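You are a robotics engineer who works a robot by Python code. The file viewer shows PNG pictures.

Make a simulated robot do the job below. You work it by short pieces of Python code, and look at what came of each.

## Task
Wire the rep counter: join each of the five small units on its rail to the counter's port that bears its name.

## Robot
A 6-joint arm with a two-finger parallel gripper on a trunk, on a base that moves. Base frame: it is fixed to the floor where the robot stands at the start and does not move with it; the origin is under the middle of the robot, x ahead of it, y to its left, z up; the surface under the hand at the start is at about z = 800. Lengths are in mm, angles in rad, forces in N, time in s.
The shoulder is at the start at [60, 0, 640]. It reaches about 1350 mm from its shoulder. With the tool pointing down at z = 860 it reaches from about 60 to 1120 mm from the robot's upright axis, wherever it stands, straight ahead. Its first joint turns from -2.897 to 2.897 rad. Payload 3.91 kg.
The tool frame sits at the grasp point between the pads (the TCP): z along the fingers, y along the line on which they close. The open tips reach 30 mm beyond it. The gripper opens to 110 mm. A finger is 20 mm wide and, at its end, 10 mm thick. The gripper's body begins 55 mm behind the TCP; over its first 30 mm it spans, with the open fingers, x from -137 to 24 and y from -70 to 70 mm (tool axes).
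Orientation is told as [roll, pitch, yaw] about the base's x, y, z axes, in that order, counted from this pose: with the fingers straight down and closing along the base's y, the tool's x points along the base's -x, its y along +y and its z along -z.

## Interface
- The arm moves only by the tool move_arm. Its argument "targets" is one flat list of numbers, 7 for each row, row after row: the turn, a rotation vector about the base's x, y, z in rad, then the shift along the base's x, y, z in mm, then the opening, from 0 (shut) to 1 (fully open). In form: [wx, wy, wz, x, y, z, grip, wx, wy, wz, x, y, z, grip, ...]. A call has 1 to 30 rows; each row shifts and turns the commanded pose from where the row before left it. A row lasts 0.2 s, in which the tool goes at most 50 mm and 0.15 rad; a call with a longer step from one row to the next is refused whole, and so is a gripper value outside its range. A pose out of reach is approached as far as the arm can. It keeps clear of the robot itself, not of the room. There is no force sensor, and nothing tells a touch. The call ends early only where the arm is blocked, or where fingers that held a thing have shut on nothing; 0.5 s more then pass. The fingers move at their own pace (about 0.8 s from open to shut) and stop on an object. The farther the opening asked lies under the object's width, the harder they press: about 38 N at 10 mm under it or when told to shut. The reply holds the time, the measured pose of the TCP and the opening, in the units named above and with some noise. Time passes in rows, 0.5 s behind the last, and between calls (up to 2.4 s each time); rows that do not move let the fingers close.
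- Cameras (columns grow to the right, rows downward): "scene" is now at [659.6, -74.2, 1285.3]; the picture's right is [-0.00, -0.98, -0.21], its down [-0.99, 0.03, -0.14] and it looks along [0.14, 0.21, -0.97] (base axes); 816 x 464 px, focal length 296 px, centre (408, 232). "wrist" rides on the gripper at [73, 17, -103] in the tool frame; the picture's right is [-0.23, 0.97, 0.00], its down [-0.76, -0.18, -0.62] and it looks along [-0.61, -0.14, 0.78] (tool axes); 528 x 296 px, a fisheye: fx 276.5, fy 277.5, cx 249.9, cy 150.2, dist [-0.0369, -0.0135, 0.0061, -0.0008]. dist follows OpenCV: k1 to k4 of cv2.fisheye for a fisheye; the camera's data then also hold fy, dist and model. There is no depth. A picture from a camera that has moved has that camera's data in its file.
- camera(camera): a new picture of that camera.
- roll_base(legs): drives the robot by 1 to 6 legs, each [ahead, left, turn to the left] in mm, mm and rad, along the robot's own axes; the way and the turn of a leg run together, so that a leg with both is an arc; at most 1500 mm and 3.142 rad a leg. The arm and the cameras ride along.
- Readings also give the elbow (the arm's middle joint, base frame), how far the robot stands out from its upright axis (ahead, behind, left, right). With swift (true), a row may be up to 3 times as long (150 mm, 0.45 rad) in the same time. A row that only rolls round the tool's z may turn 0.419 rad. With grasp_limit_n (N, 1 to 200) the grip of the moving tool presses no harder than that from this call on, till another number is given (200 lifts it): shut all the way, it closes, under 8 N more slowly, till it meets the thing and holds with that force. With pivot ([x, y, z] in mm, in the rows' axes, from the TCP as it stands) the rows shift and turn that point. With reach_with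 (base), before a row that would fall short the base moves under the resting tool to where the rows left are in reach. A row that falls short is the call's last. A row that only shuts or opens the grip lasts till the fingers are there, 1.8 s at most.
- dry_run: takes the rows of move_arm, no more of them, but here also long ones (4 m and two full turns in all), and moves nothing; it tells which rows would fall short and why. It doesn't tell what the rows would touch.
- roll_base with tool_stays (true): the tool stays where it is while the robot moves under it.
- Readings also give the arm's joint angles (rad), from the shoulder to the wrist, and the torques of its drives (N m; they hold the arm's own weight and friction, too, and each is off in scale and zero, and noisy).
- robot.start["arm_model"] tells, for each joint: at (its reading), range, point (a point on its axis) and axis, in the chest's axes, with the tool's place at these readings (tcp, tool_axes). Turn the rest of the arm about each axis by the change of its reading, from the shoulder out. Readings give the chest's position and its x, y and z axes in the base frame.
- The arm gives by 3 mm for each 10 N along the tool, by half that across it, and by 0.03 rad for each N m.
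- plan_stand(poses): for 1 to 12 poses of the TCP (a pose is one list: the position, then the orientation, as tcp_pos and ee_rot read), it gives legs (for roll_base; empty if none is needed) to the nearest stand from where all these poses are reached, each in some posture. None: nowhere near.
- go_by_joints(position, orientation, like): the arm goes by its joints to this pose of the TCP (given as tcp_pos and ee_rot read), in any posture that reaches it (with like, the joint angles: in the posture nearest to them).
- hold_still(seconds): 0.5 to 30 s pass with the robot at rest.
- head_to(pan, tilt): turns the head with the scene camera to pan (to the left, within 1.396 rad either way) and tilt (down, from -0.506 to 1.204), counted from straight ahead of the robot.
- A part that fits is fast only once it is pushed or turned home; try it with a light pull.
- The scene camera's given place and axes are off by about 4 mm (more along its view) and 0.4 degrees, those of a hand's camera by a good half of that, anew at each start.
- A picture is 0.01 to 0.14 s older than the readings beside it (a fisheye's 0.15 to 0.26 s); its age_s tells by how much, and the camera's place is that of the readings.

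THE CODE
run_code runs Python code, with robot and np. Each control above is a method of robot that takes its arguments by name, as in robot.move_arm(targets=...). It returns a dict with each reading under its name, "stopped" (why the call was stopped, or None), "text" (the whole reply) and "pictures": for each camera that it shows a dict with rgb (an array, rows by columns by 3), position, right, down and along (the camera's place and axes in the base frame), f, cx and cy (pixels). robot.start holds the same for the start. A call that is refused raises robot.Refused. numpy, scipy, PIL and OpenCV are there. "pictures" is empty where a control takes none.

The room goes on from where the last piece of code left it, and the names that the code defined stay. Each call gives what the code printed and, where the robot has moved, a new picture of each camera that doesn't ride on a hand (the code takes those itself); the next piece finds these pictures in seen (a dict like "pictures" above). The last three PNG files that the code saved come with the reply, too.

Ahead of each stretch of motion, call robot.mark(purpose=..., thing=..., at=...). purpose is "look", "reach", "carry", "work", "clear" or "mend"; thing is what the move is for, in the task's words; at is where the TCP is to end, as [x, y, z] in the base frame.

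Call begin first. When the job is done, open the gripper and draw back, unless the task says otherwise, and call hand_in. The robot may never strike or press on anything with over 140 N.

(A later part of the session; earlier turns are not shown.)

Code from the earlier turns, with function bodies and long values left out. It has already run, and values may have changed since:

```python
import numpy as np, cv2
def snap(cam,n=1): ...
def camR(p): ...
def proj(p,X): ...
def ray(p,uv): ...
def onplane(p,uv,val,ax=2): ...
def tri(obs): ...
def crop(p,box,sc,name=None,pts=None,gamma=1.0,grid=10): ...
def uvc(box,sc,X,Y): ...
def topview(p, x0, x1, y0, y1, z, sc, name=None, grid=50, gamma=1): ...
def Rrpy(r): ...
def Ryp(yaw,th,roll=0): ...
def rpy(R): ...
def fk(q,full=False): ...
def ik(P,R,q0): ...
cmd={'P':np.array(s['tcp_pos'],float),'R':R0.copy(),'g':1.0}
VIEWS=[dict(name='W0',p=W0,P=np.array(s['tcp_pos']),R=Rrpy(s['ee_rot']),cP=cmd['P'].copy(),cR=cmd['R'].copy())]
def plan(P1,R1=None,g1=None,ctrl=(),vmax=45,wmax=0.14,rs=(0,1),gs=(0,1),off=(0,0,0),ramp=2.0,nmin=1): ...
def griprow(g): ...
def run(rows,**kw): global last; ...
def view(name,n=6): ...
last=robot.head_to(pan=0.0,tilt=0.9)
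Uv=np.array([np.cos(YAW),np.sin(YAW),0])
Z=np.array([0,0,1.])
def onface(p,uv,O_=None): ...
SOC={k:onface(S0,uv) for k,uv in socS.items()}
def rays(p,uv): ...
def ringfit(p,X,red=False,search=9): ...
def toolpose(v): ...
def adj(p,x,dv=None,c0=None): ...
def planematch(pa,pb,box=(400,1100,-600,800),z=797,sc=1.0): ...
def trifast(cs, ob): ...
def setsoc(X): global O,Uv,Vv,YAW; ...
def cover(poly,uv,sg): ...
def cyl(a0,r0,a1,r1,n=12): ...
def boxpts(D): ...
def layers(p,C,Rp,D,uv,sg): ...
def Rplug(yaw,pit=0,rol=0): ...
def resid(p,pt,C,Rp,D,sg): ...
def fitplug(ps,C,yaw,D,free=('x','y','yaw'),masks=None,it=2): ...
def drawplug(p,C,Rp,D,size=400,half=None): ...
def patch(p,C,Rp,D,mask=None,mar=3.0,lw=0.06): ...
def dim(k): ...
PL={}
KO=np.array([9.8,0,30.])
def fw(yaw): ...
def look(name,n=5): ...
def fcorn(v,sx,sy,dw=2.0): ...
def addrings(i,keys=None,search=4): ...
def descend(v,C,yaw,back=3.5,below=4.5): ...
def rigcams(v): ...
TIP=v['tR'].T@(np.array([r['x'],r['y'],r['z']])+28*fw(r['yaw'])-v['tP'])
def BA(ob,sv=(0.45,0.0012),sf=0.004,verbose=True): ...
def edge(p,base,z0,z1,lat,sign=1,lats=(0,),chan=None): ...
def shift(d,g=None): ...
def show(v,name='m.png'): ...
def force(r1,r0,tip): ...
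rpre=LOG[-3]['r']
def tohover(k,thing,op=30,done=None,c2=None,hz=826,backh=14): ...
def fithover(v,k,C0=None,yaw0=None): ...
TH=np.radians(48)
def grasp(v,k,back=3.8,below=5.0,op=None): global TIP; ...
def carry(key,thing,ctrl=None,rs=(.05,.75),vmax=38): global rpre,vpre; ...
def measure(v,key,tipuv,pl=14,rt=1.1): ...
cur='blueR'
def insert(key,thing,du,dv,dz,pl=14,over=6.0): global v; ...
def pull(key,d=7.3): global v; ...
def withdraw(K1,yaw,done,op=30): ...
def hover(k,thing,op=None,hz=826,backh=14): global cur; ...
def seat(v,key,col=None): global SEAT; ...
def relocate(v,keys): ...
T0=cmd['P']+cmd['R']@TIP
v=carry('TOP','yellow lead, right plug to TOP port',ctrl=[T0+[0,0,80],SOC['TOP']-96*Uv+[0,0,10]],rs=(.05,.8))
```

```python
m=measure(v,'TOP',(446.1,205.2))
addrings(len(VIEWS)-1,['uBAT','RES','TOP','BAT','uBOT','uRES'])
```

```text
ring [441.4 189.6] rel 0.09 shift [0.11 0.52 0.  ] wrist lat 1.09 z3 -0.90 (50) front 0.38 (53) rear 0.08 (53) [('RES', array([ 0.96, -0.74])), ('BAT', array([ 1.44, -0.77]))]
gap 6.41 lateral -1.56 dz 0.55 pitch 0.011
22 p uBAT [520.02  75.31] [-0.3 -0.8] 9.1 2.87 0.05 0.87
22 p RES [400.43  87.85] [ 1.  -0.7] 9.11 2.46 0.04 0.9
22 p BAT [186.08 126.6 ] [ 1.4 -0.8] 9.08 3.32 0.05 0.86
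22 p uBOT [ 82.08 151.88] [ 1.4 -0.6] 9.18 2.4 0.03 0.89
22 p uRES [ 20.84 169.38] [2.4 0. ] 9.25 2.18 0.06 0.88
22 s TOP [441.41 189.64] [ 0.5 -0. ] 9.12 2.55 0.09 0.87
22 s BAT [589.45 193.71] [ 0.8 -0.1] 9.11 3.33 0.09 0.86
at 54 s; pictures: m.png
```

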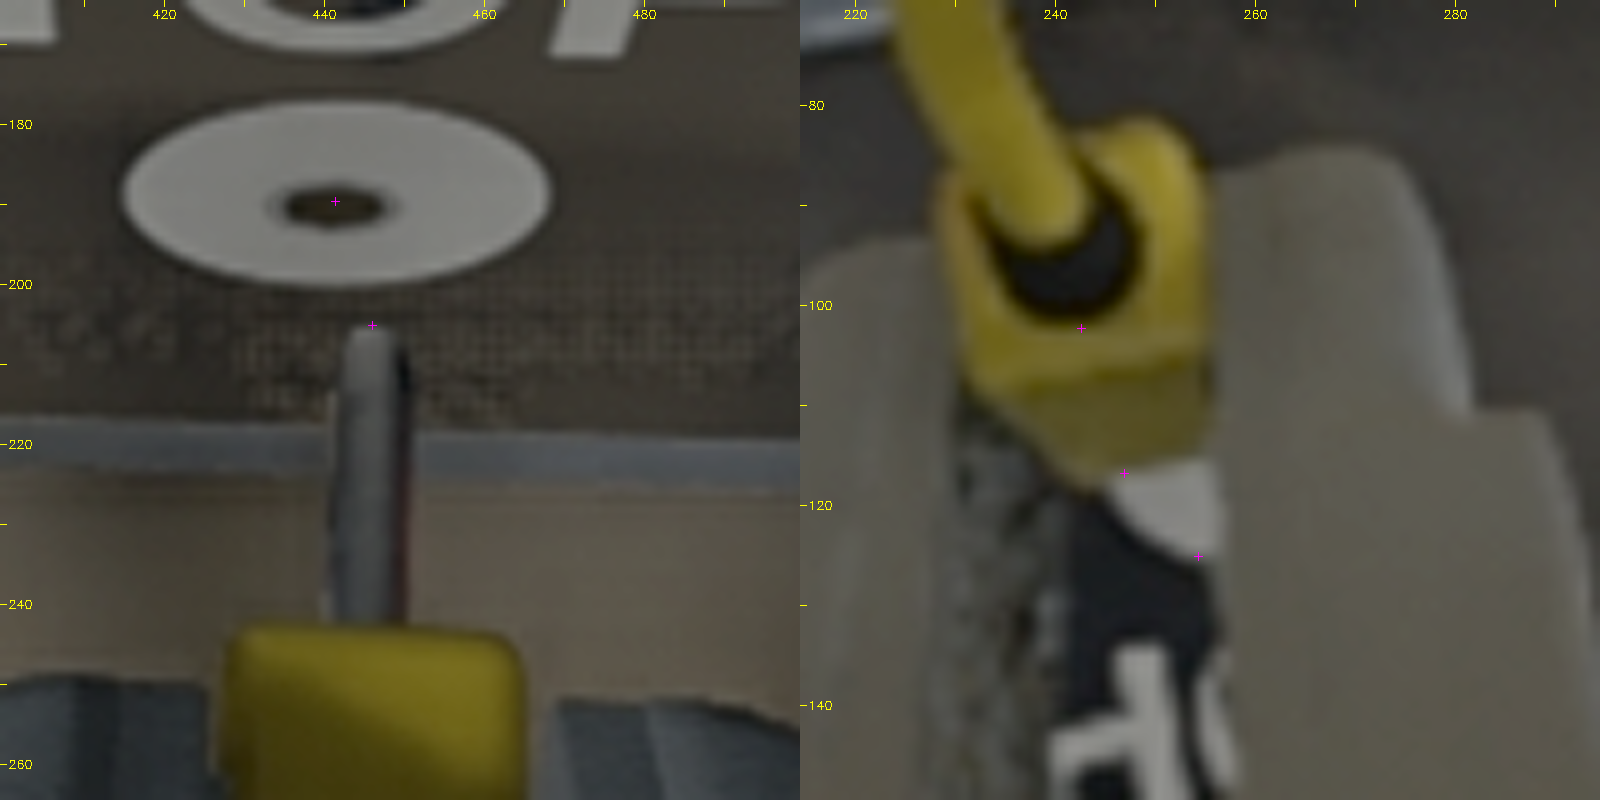

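```python
if insert('TOP','yellow lead, right plug into TOP port',-6.4,-1.55,0.45) and 27.4<SEAT<28.5: pull('TOP',7.3)
```

```text
4 rows t 55.7 stopped None tcp [801.1 -33.1 866.4] err [-2.6  1.4 -0.2] rerr [-0.003  0.004 -0.003] grip 10.7 
   q [0.003, 0.07, 0.0, 2.0, -0.567, 0.29, 0.682] tau [-0.77, -30.44, -0.04, -24.24, -0.53, -1.62, 0.29]
entry force [ 2.5 -0.4  2.1]
5 rows t 56.8 stopped None tcp [810.8 -35.2 867.9] err [-7.1  2.2  1.3] rerr [-0.004  0.012 -0.006] grip 10.7 
   q [0.005, 0.089, 0.0, 1.976, -0.539, 0.302, 0.653] tau [-1.07, -29.33, -0.25, -30.62, -0.81, -4.1, 0.36]
s_TOP cam in read tool [  73.29   16.87 -101.25] in cmd tool [  76.21   18.5  -108.21]
 tool-cmd [-6.23  1.41 -0.65] [-0.0067  0.0141 -0.0066] head [0.072, 0.541] [-59.97   6.52 -39.99] out 844.0
moved u,v,z [20.99  1.27 -0.38] cmd [26.4   1.55 -0.45]
ring cc 0.69 at [445.7 246. ]  rear of body to ring: 27.78
force [16.   2.2  4. ]
3 rows t 57.5 stopped None tcp [810.6 -35.3 867.5] err [-0.1  0.6  0.9] rerr [-0.003  0.003 -0.003] grip 10.7 
   q [0.007, 0.084, 0.0, 1.983, -0.559, 0.288, 0.672] tau [-1.33, -33.11, -0.41, -23.55, -0.19, -1.45, 0.2]
t_TOP cam in read tool [  73.82   17.19 -101.73] in cmd tool [  73.07   18.18 -102.63]
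 tool-cmd [ 0.01 -0.09 -0.8 ] [-0.0056  0.0033 -0.0062] head [0.072, 0.541] [-60.22   6.57 -39.29] out 842.0
moved u,v,z [20.1   1.06 -0.54] cmd [19.1   1.55 -0.45]
ring cc 0.72 at [446.  245.9]  rear of body to ring: 27.82
force [-2.3  0.4  3.8]
at 58 s; pictures: scene, m.png, t.png
```

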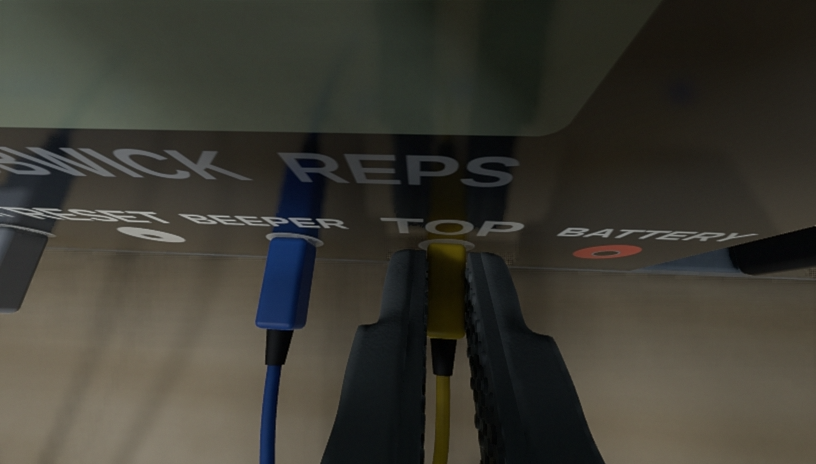

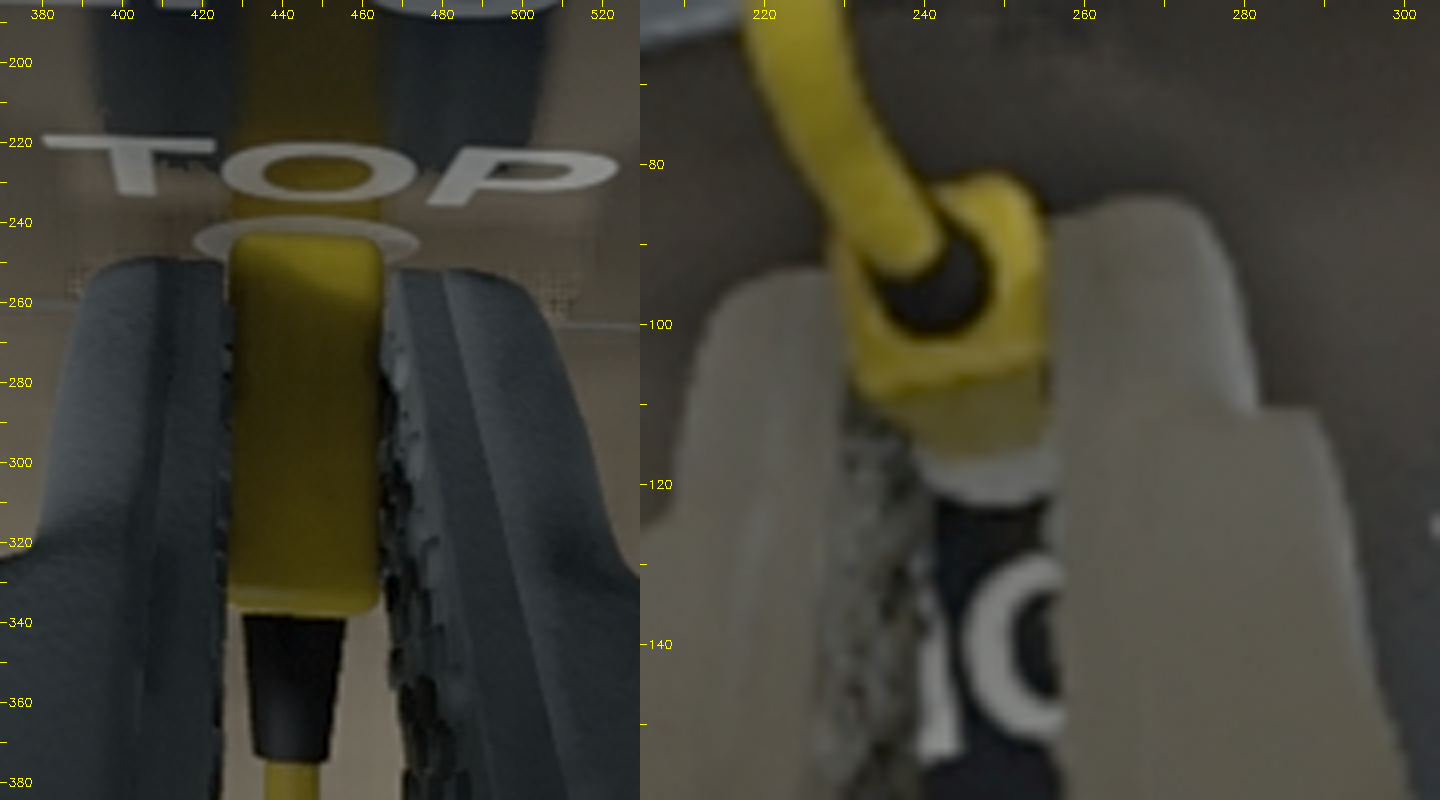

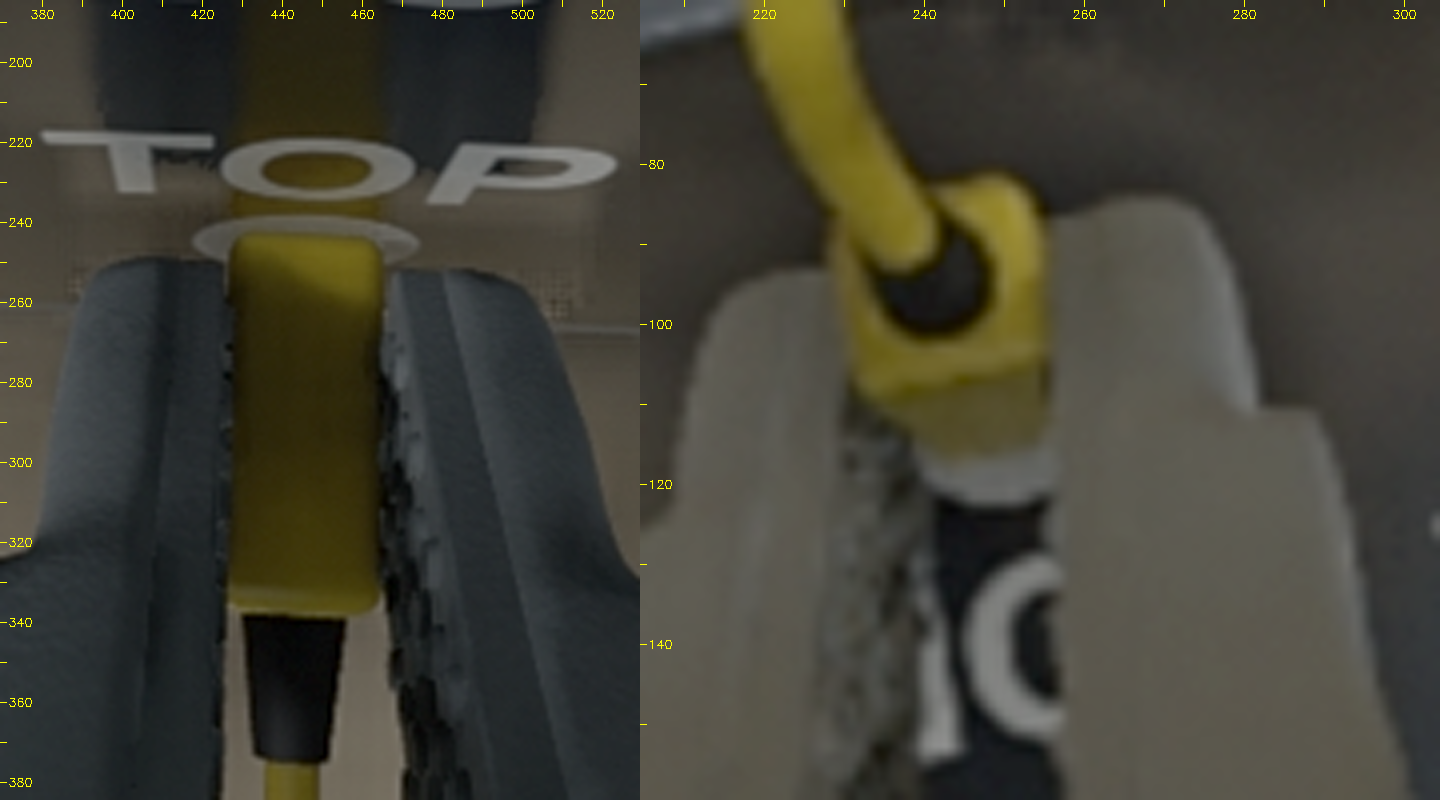

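```python
def tohover(k,thing,op=28,done=None,hz=826,backh=14):
    global cur
    cur=k; C,yaw=PL[k]; Kh=C-backh*fw(yaw); Kh[2]=hz
    robot.mark(purpose='clear',thing=done,at=list(cmd['P']))
    run(griprow(op/110))
    K0=cmd['P']+cmd['R']@KO
    robot.mark(purpose='reach',thing=thing,at=list(C-3.5*fw(yaw)-[0,0,4.5]-Ryp(yaw,TH)@KO))
    run(plan(Kh,Ryp(yaw,TH),ctrl=[K0-80*Uv+100*Z,Kh-25*fw(yaw)+90*Z],off=KO,rs=(.12,.93),ramp=2.5))
    return look('h_'+k)
v=tohover('redR','red lead, right plug',done='yellow lead, right plug'); fithover(v,'redR')
```

```text
1 rows t 58.1 stopped None tcp [809.2 -36.2 866.7] err [-1.5 -0.3  0.1] rerr [-0.003  0.003 -0.003] grip 27.7 
   q [0.007, 0.082, 0.0, 1.984, -0.555, 0.29, 0.67] tau [-0.81, -30.75, -0.35, -21.21, -0.35, -1.07, 0.33]
15 rows t 61.6 stopped None tcp [ 555.4 -221.8  854.6] err [-1.2  0.7  1.2] rerr [0.003 0.002 0.003] grip 27.7 
   q [0.138, -0.026, 0.0, 2.135, -0.899, 1.243, 2.005] tau [-1.22, -23.02, -0.21, -19.76, -1.14, 0.33, 0.29]
h_redR cam in read tool [  73.74   18.11 -102.2 ] in cmd tool [  72.91   16.49 -103.61]
 tool-cmd [-1.12  0.72 -0.11] [ 0.003   0.0034 -0.002 ] head [0.072, 0.541] [-60.36   6.73 -39.68] out 647.0
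redR was [ 551.5 -251.8  804.3] -1.743 now [ 551.99 -251.27  803.29] -1.716 rms 4.0
at 62 s; pictures: scene, m.png
```

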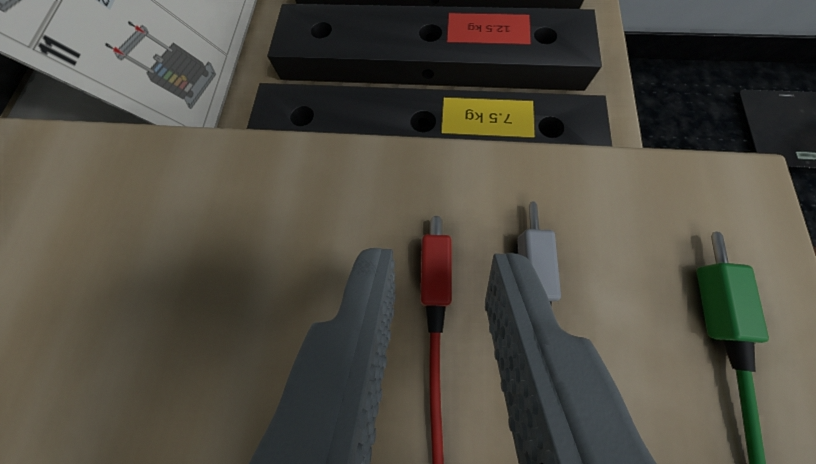

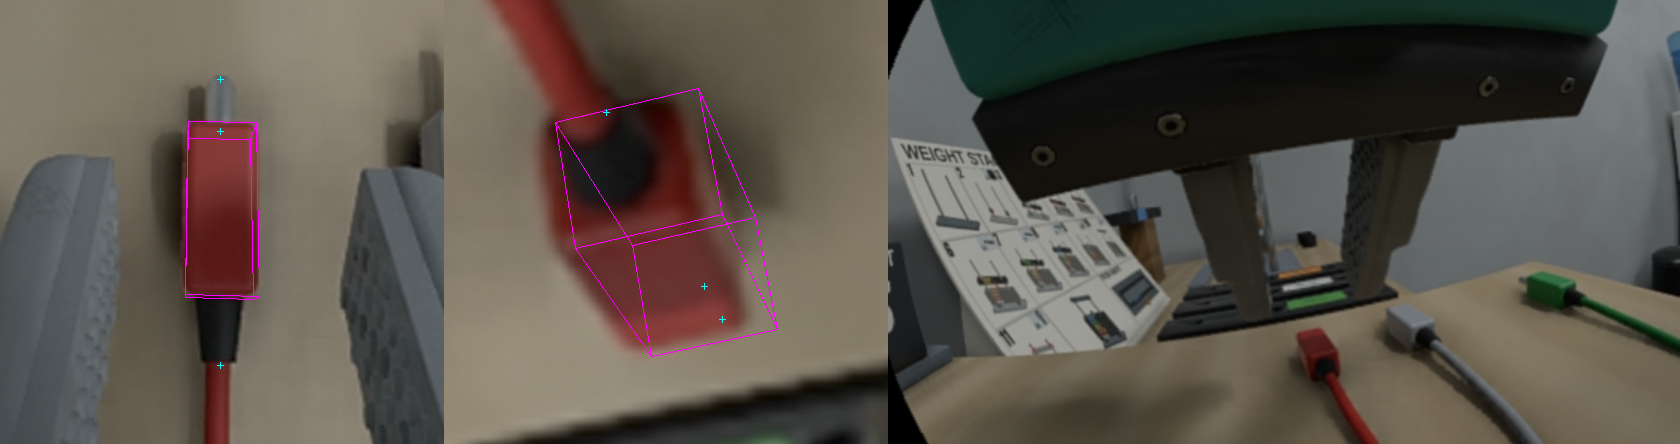

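```python
PL['greyR']=(np.array([506,-246,804.]),-1.72); relocate(v,['greyR','greenR'])
PL['redR']=(PL['redR'][0]+[-0.5,0,0.3],PL['redR'][1])
grasp(v,'redR',back=3.9,op=24/110)
T0=cmd['P']+cmd['R']@TIP
EM=np.array([-0.9,0.0,0.0])
v=carry('BAT','red lead, right plug to BATTERY port',ctrl=[T0+[0,0,80],SOC['BAT']-96*Uv+[0,0,10]],rs=(.05,.8))
```

```text
greyR [ 506. -246.  804.] -1.72 [511.093, -247.757, 804.3, -1.748, 2.67]
greenR [ 443.4 -224.7  805. ] -1.797 [443.089, -225.212, 804.3, -1.794, 2.173]
K cmd [ 553.01 -248.12  798.68]
6 rows t 63.7 stopped None tcp [ 554.6 -231.2  827.3] err [-0.7  1.3  1.3] rerr [-0.     0.001  0.002] grip 10.6 
   q [0.155, -0.01, 0.0, 2.171, -0.932, 1.182, 2.028] tau [-0.05, -21.56, -0.6, -17.46, -0.56, 0.43, 0.23]
17 rows t 67.7 stopped None tcp [784.2 -81.4 867.1] err [-1.4  1.2 -0.1] rerr [ 0.005  0.001 -0.001] grip 10.6 
   q [0.089, 0.045, 0.0, 2.028, -0.349, 0.246, 0.421] tau [-0.66, -29.24, -0.19, -21.99, -0.22, -1.25, 0.28]
p_BAT cam in read tool [  73.36   16.09 -103.6 ] in cmd tool [  74.27   17.02 -104.87]
 tool-cmd [-2.49 -0.33 -0.25] [ 0.0025  0.0007 -0.0038] head [0.072, 0.541] [-60.89   7.75 -38.51] out 816.0
at 68 s; pictures: scene, m.png
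```

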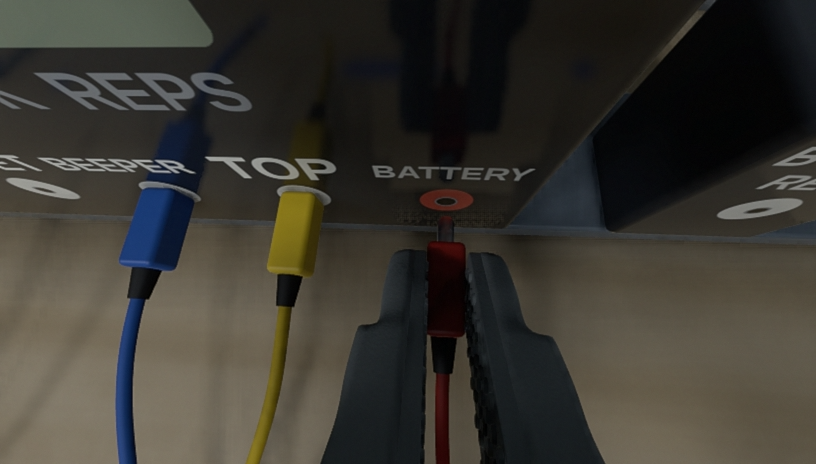

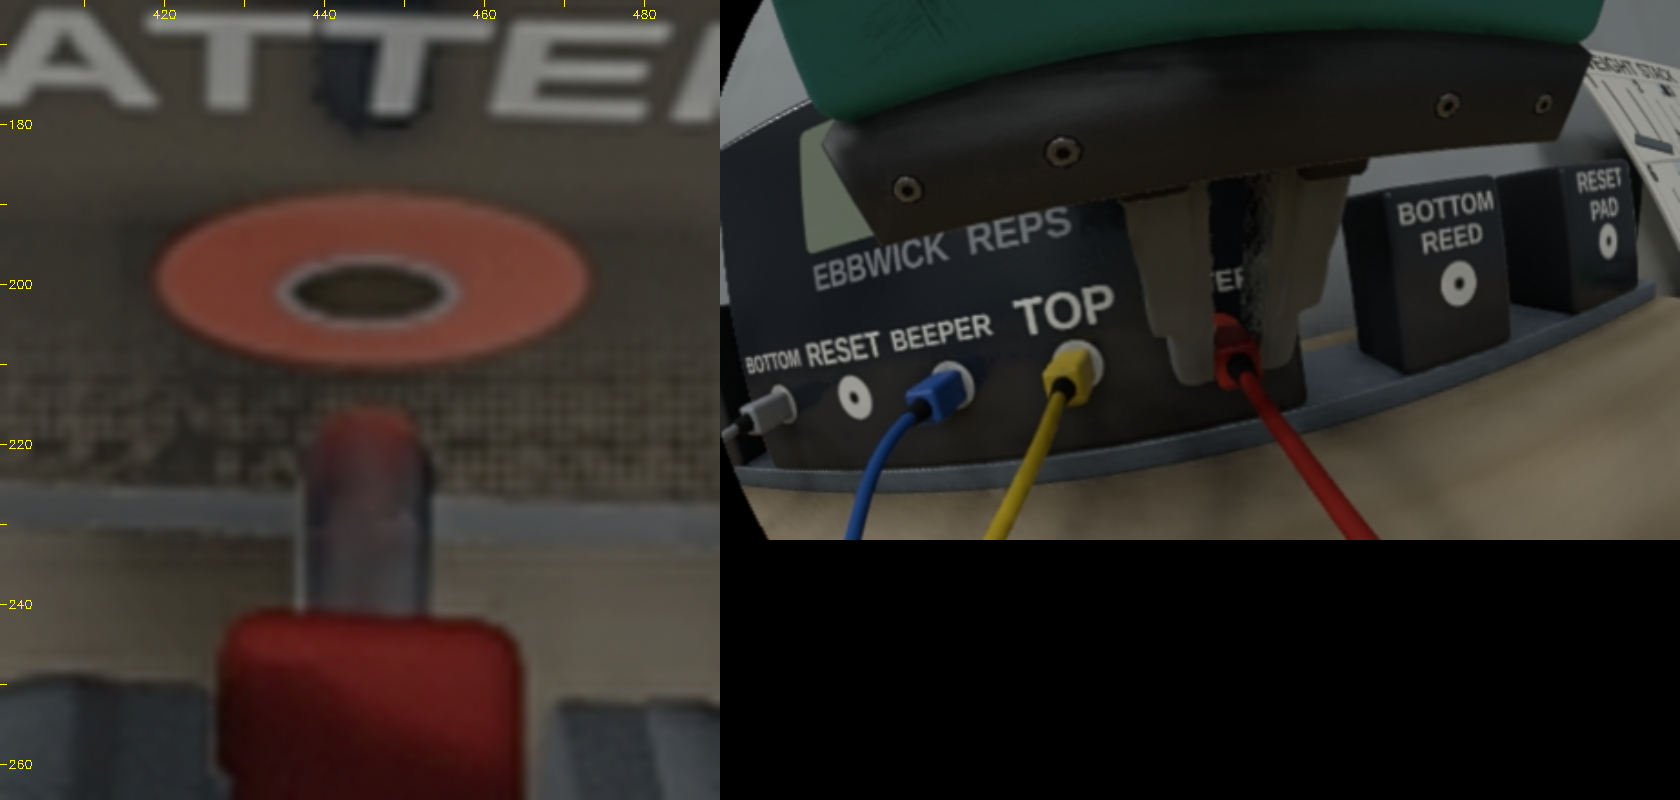

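```python
m=measure(v,'BAT',(445.4,214.7),pl=9.7,rt=1.6)
addrings(len(VIEWS)-1,['RES','BAT','uBOT','uRES'])
z=SOC['BAT'][2]; print(np.diff([onplane(v['cs'],uv,z+h)@Uv for uv,h in (((445.4,214.7),1.6),((445,241.0),4.8))]))
```

```text
ring [445.9 200.4] rel 0.11 shift [-0.12  0.4   0.  ] wrist lat -1.03 z3 -1.55 (42) front 1.09 (25) rear 0.69 (17) [('uBOT', array([-2.73, -1.76]))]
gap 6.24 lateral 0.28 dz 1.25 pitch 0.015
26 p RES [453.44  77.53] [ 0.3 -1.8] 9.24 2.42 0.04 0.91
26 p uBOT [120.91 140.06] [-2.7 -1.8] 9.32 2.51 0.04 0.93
26 p uRES [ 38.76 163.39] [-3.9 -1.1] 9.3 2.29 0.04 0.91
[-9.86552367]
at 68 s; pictures: m.png
```

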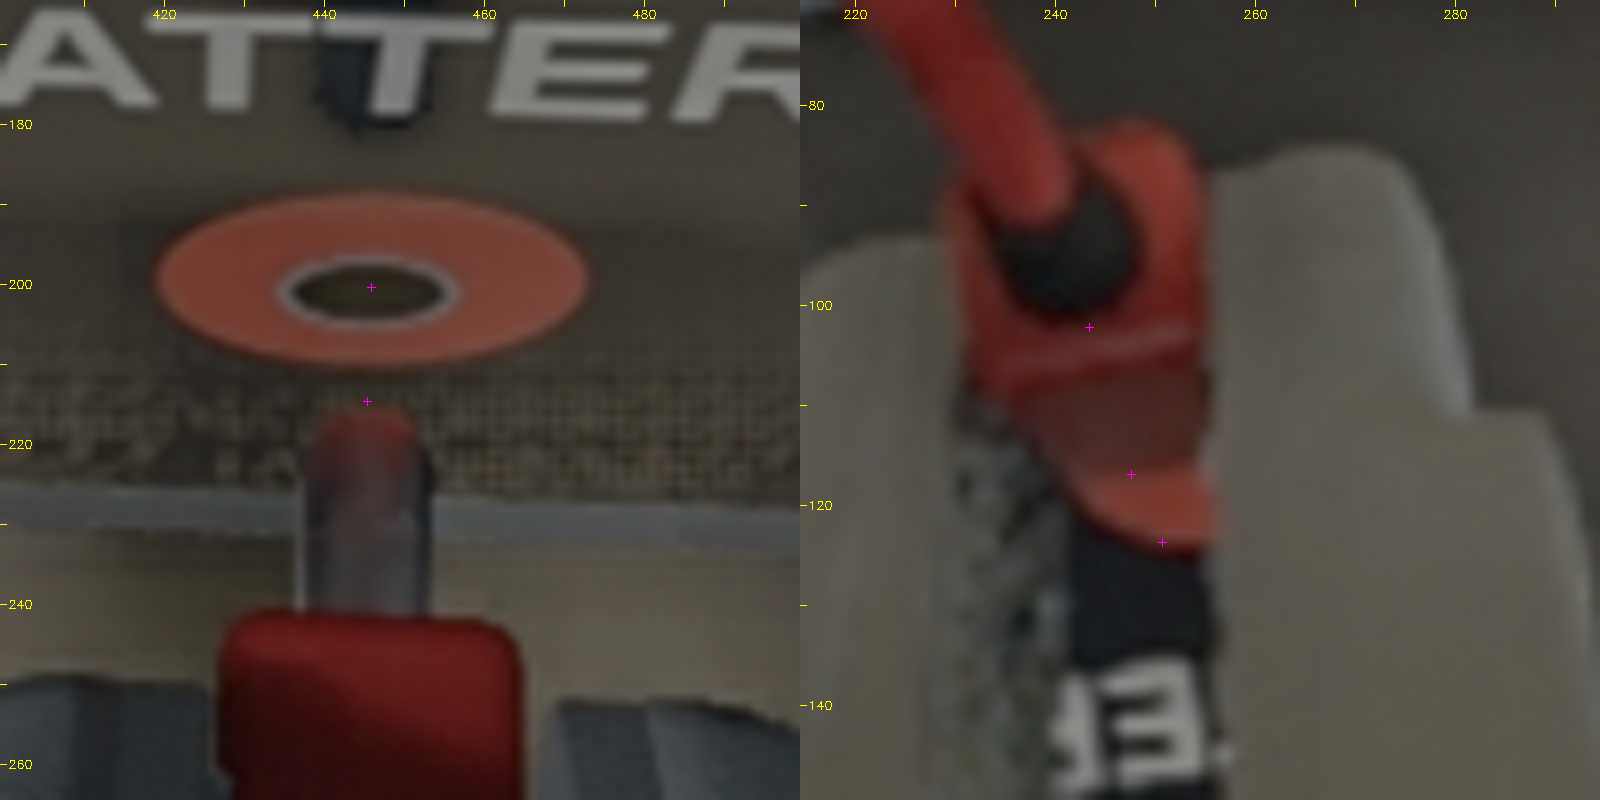

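```python
if insert('BAT','red lead, right plug into BATTERY port',-6.25,0.2,1.25,pl=9.9) and 27.4<SEAT<28.5: pull('BAT',7.2)
```

```text
4 rows t 68.9 stopped None tcp [794.5 -84.2 865.8] err [-2.5  1.  -0.2] rerr [ 0.004  0.007 -0.004] grip 10.6 
   q [0.091, 0.063, 0.0, 2.007, -0.34, 0.255, 0.412] tau [-1.19, -29.49, 0.01, -24.61, -0.12, -2.17, 0.17]
entry force [3.7 1.3 1.4]
5 rows t 70.0 stopped None tcp [800.5 -84.8 867.1] err [-6.7  2.5  1.1] rerr [ 0.004  0.017 -0.004] grip 10.6 
   q [0.091, 0.077, 0.0, 1.99, -0.318, 0.269, 0.387] tau [-1.17, -27.12, 0.1, -30.32, -0.38, -4.54, 0.27]
s_BAT cam in read tool [  73.94   16.23 -102.68] in cmd tool [  75.96   17.81 -109.96]
 tool-cmd [-7.5   1.24 -0.13] [ 0.0033  0.0175 -0.0056] head [0.072, 0.541] [-60.74   7.5  -39.2 ] out 833.0
moved u,v,z [16.93  0.32 -1.13] cmd [22.15 -0.2  -1.25]
ring cc 0.80 at [446.1 244. ]  rear of body to ring: 27.88
force [18.   2.3  2. ]
3 rows t 70.8 stopped None tcp [800.1 -84.8 866.6] err [-0.1  1.   0.6] rerr [ 0.004  0.002 -0.001] grip 10.6 
   q [0.093, 0.072, 0.0, 2.0, -0.337, 0.25, 0.405] tau [-0.76, -29.61, -0.06, -21.23, -0.16, -1.24, 0.25]
t_BAT cam in read tool [  73.57   17.58 -102.46] in cmd tool [  72.95   18.57 -103.33]
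 tool-cmd [-0.17  0.98 -0.65] [ 0.0026  0.0036 -0.0022] head [0.072, 0.541] [-60.42   6.2  -39.46] out 831.0
moved u,v,z [16.96  1.55 -1.65] cmd [14.95 -0.2  -1.25]
ring cc 0.81 at [446.2 243.8]  rear of body to ring: 27.94
force [-0.4  0.4 -0.2]
at 71 s; pictures: scene, m.png, t.png
```

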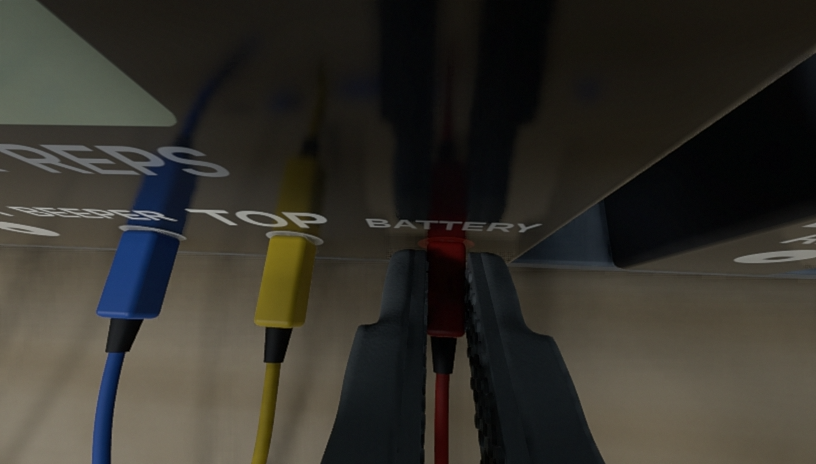

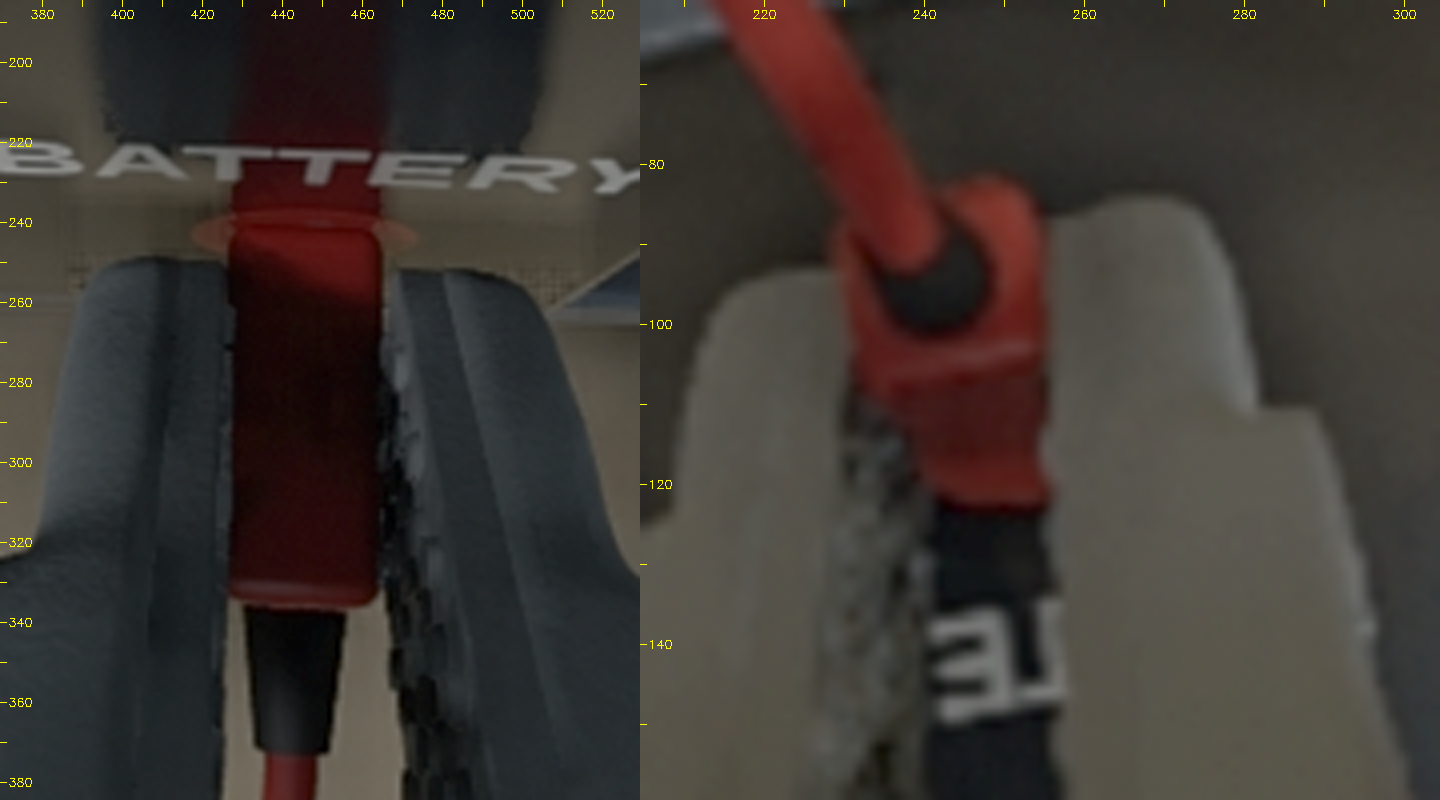

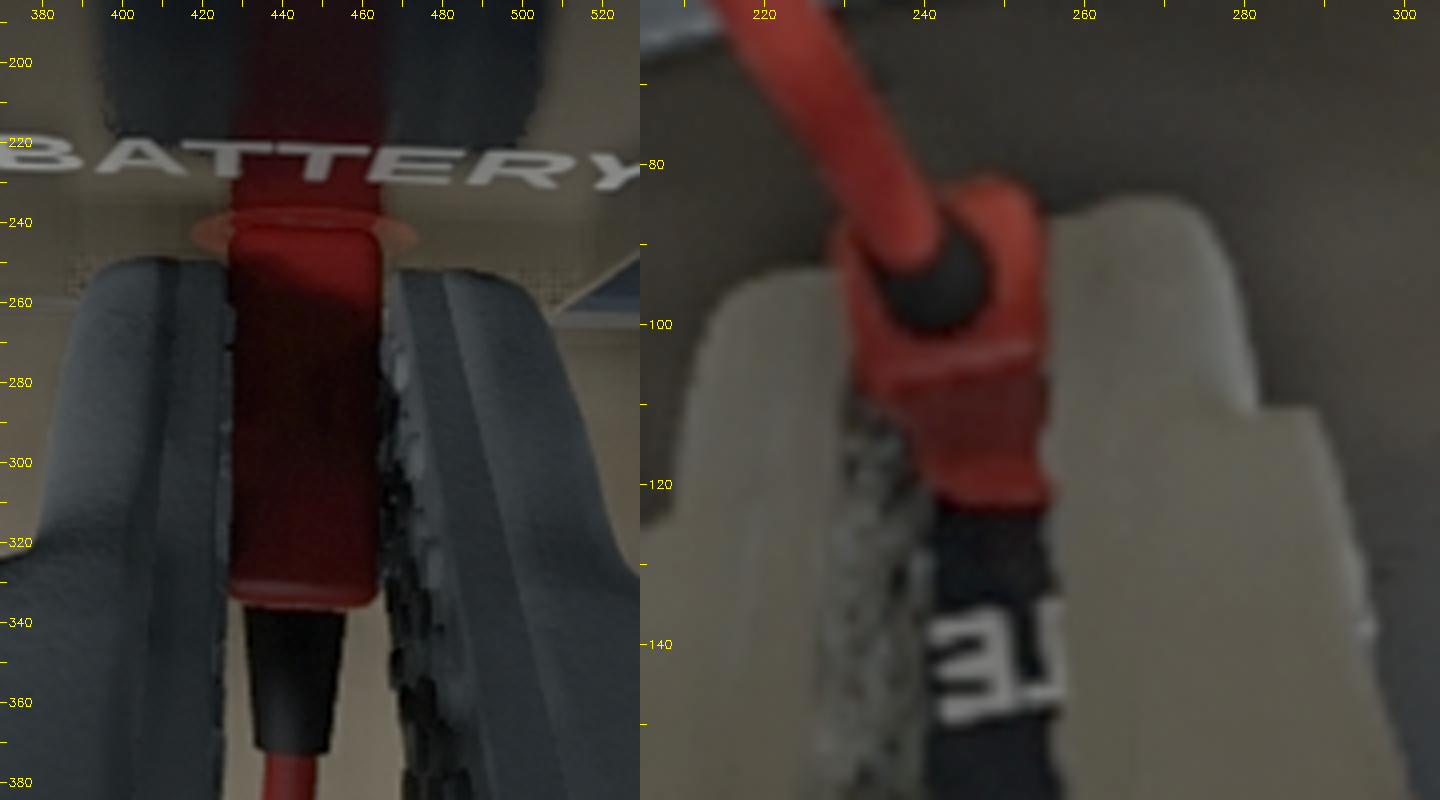

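```python
run(shift(-1.0*Uv)+shift(0*Uv)); v=look('t2'); seat(v,'BAT'); print(force(last,rpre,TIP))
if SEAT<28.4:
    EM=np.array([-0.8,0.7,0.0])
    v=tohover('greyR','grey lead, right plug',done='red lead, right plug'); fithover(v,'greyR')
```

```text
2 rows t 71.3 stopped None tcp [800.3 -85.6 866.5] err [1.1 0.  0.5] rerr [ 0.003 -0.003 -0.003] grip 10.6 
   q [0.093, 0.07, 0.0, 2.002, -0.344, 0.243, 0.412] tau [-0.79, -30.26, -0.12, -19.23, -0.23, -0.38, 0.24]
t2 cam in read tool [  73.6    19.2  -102.22] in cmd tool [  72.63   19.69 -101.62]
 tool-cmd [ 1.58  1.65 -0.65] [ 0.0006 -0.0032 -0.003 ] head [0.072, 0.541] [-59.92   5.06 -39.77] out 831.0
ring cc 0.81 at [446.  243.8]  rear of body to ring: 27.96
[-5.4 -0.3 -0.5]
1 rows t 71.9 stopped None tcp [798.4 -85.7 865.7] err [-0.8 -0.1 -0.3] rerr [ 0.003 -0.003 -0.003] grip 27.8 
   q [0.093, 0.068, 0.0, 2.005, -0.344, 0.241, 0.412] tau [-1.49, -30.23, -0.47, -22.01, -0.1, -1.06, 0.26]
15 rows t 75.6 stopped None tcp [ 515.7 -217.2  853.4] err [-0.6  1.3  0. ] rerr [ 0.001  0.001 -0.004] grip 27.8 
   q [0.14, -0.091, 0.0, 2.203, -0.902, 1.244, 2.016] tau [-0.35, -18.99, -0.3, -20.13, -0.99, 0.37, 0.3]
h_greyR cam in read tool [  72.66   17.25 -101.49] in cmd tool [  73.28   16.88 -102.38]
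 tool-cmd [-0.92  0.   -1.04] [ 0.0008  0.001  -0.003 ] head [0.072, 0.541] [-59.6    6.82 -40.21] out 608.0
greyR was [ 511.1 -247.8  804.3] -1.748 now [ 511.23 -247.97  804.21] -1.728 rms 2.5
at 76 s; pictures: scene, m.png
```

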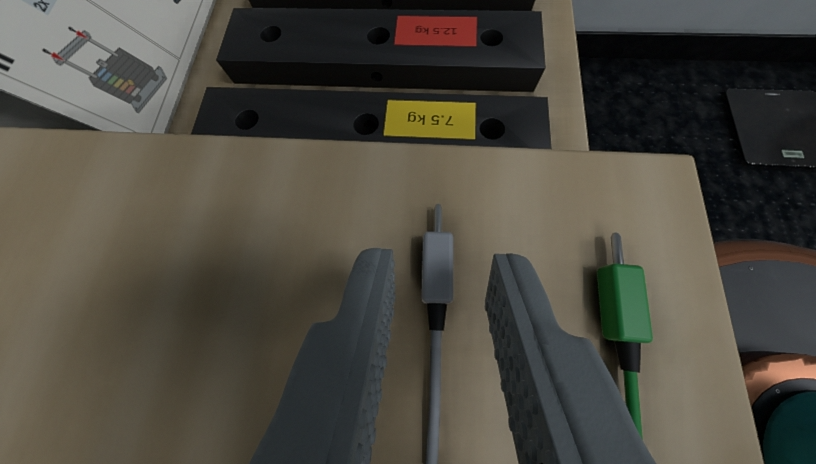

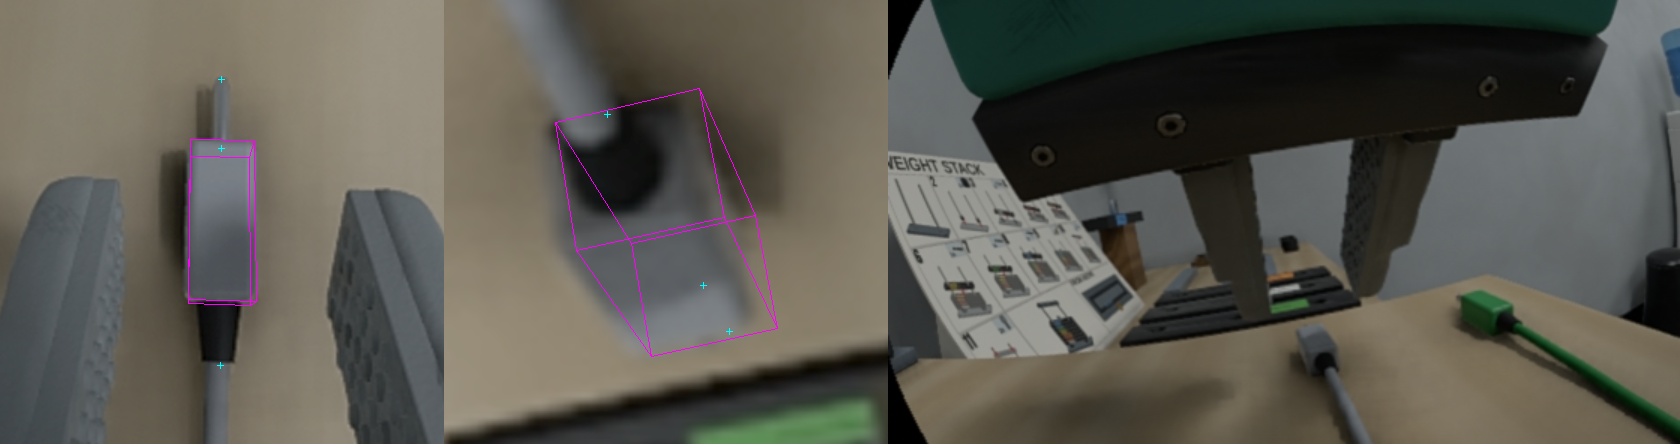

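```python
relocate(v,['greenR'])
PL['greyR']=(PL['greyR'][0]+[-0.5,0,-0.4],PL['greyR'][1])
grasp(v,'greyR',back=3.9,op=24/110)
T0=cmd['P']+cmd['R']@TIP
EM=np.array([-0.9,0.0,0.4])
v=carry('uBOT','grey lead, right plug to BOTTOM REED socket',ctrl=[T0+[0,0,75],SOC['uBOT']-96*Uv+[0,0,10]],rs=(.05,.8),vmax=34)
```

```text
greenR [ 443.1 -225.2  804.3] -1.794 [443.385, -225.292, 804.3, -1.796, 2.298]
K cmd [ 512.21 -244.47  799.64]
6 rows t 77.3 stopped None tcp [ 514.7 -226.3  827.3] err [0.  2.6 0.3] rerr [ 0.     0.004 -0.004] grip 10.8 
   q [0.161, -0.072, 0.0, 2.236, -0.929, 1.189, 2.035] tau [-0.79, -20.61, -0.16, -19.2, -0.97, 0.45, 0.23]
17 rows t 81.2 stopped None tcp [ 761.5 -178.1  865.9] err [-0.2  1.9 -0.9] rerr [-0.001 -0.001 -0.001] grip 10.8 
   q [0.264, 0.037, 0.0, 2.04, 0.204, 0.229, -0.239] tau [-1.7, -28.26, -0.29, -21.86, -0.07, -1.29, 0.25]
p_uBOT cam in read tool [  72.82   15.75 -101.75] in cmd tool [  73.99   17.73 -101.51]
 tool-cmd [ 0.43  0.15 -1.99] [-0.0016 -0.0002 -0.0006] head [0.072, 0.541] [-60.07   7.   -40.95] out 792.0
at 81 s; pictures: scene, m.png
```

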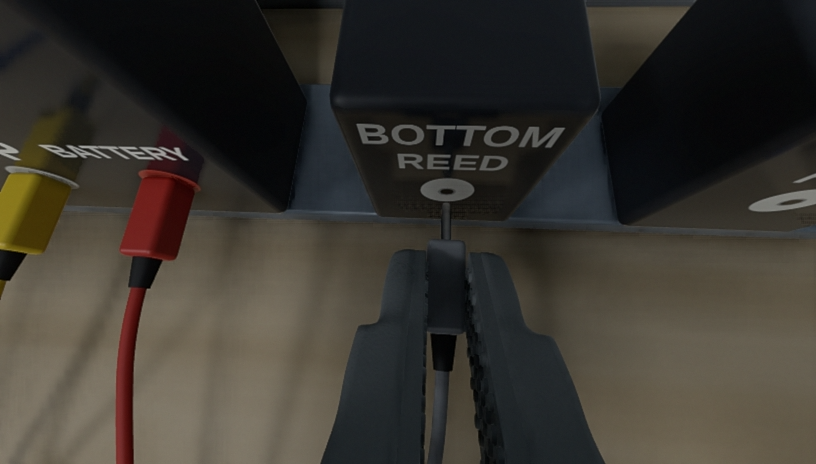

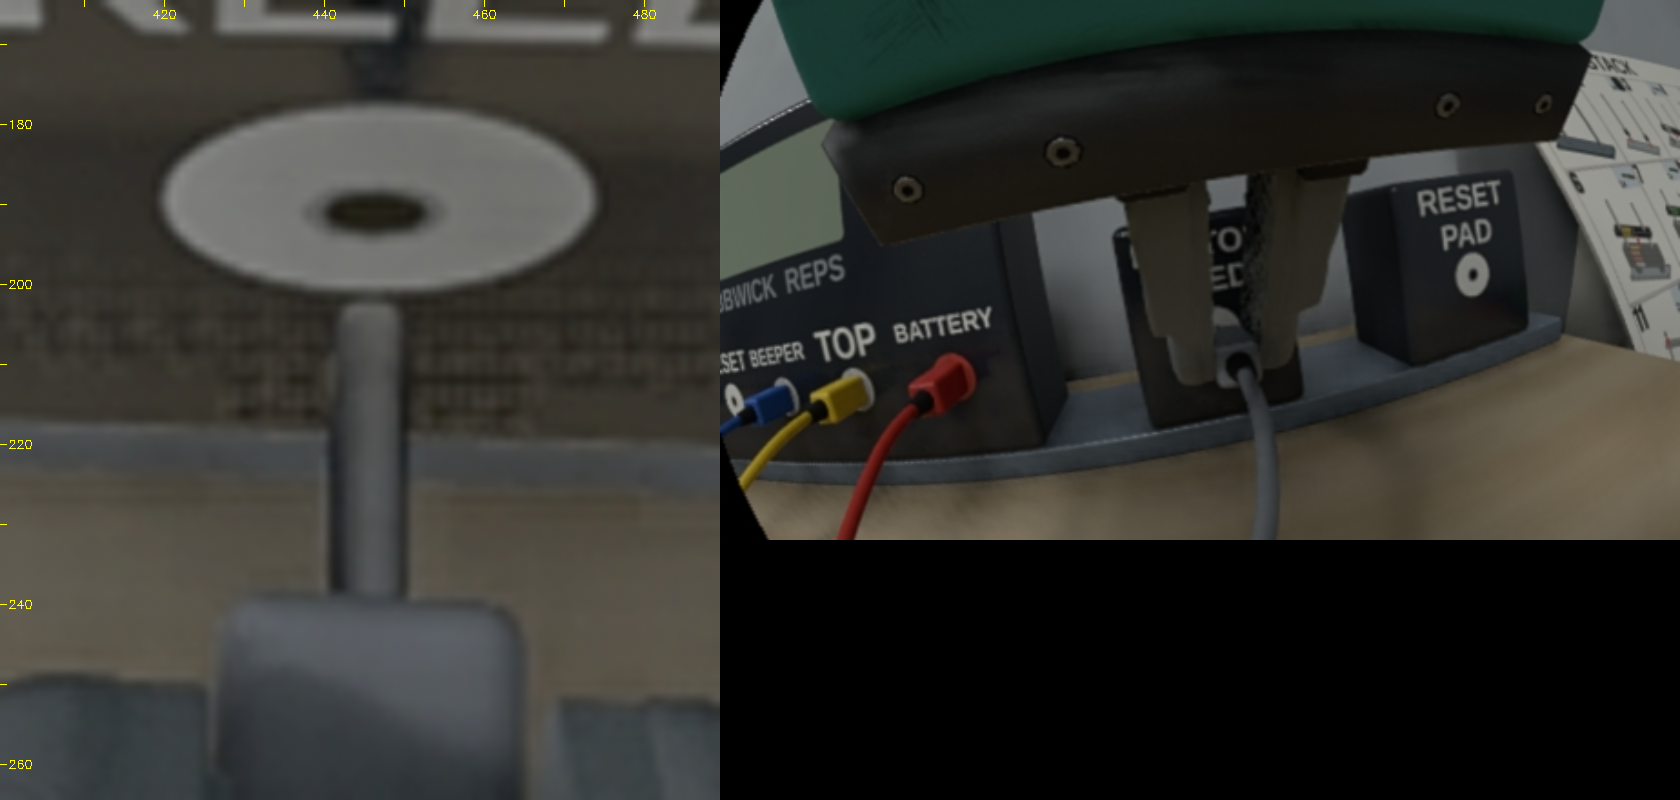

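```python
m=measure(v,'uBOT',(445.7,202.0))
addrings(len(VIEWS)-1,['uBOT','uRES'])
```

```text
ring [446.5 190.3] rel 0.12 shift [-0.81  0.92  0.  ] wrist lat 0.12 z3 -1.82 (43) front -0.58 (34) rear -0.88 (43) [('uRES', array([ 0.13, -1.13]))]
gap 4.59 lateral 0.24 dz -0.41 pitch 0.011
31 p uRES [113.4  144.94] [ 0.1 -1.1] 9.16 2.43 0.05 0.92
at 81 s; pictures: m.png
```

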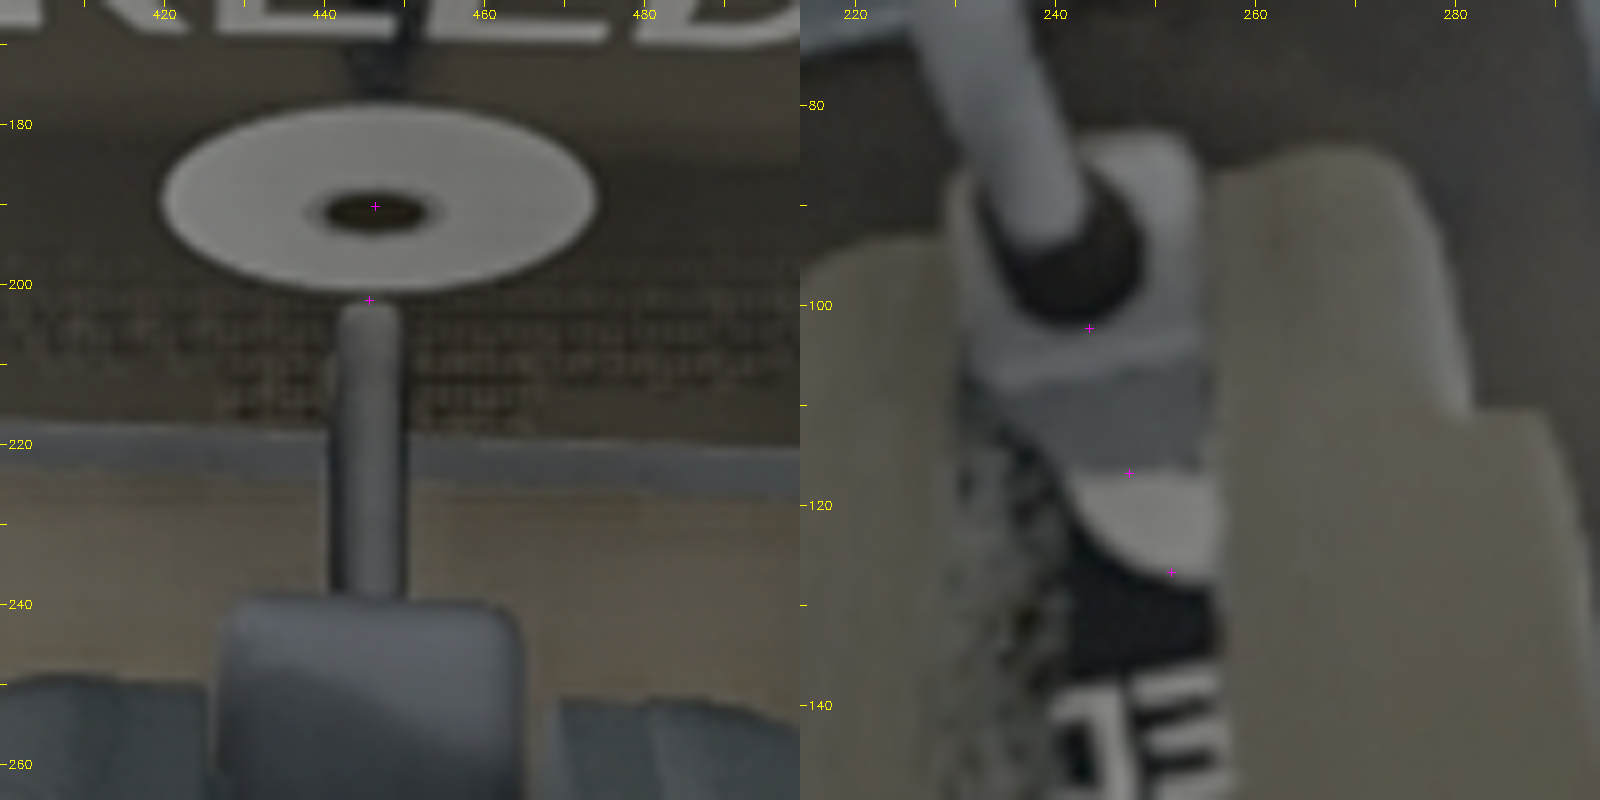

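```python
if insert('uBOT','grey lead, right plug into BOTTOM REED socket',-4.6,0.24,-0.4) and 27.4<SEAT<28.5: pull('uBOT',7.5)
```

```text
4 rows t 82.4 stopped None tcp [ 771.2 -180.7  866. ] err [-0.4  1.6 -1.2] rerr [0.    0.006 0.001] grip 10.8 
   q [0.264, 0.051, 0.0, 2.023, 0.195, 0.237, -0.23] tau [-1.05, -30.03, -0.29, -24.28, 0.13, -2.17, 0.26]
entry force [ 2.  -0.6  2.7]
5 rows t 83.5 stopped None tcp [ 780.3 -183.5  867.3] err [-5.5  1.7  0.1] rerr [0.003 0.009 0.002] grip 10.8 
   q [0.262, 0.07, 0.0, 1.998, 0.182, 0.25, -0.215] tau [-0.95, -28.51, -0.55, -30.6, 0.14, -4.42, 0.23]
s_uBOT cam in read tool [  73.54   17.98 -103.58] in cmd tool [  76.24   18.36 -108.65]
 tool-cmd [-6.34  2.08 -0.39] [ 0.0007  0.0116 -0.0014] head [0.072, 0.541] [-59.86   6.56 -39.15] out 812.0
moved u,v,z [17.58  0.29  2.  ] cmd [24.6  -0.24  0.4 ]
ring cc 0.86 at [445.  242.5]  rear of body to ring: 27.74
force [14.2 -1.3  4.3]
3 rows t 84.1 stopped None tcp [ 780.1 -183.5  866.8] err [ 1.7  0.2 -0.4] rerr [ 0.    -0.001  0.001] grip 10.8 
   q [0.262, 0.065, 0.0, 2.007, 0.197, 0.236, -0.232] tau [-0.36, -31.99, -0.34, -21.34, -0.22, -1.07, 0.36]
t_uBOT cam in read tool [  75.23   17.14 -104.55] in cmd tool [  74.55   17.6  -103.04]
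 tool-cmd [-1.08  0.38 -1.56] [-0.0015  0.0012 -0.0001] head [0.072, 0.541] [-61.51   7.14 -38.29] out 810.0
moved u,v,z [15.58 -0.31  0.83] cmd [17.1  -0.24  0.4 ]
ring cc 0.86 at [444.9 242.4]  rear of body to ring: 27.80
force [-5.9 -1.6  2.9]
at 84 s; pictures: scene, m.png, t.png
```

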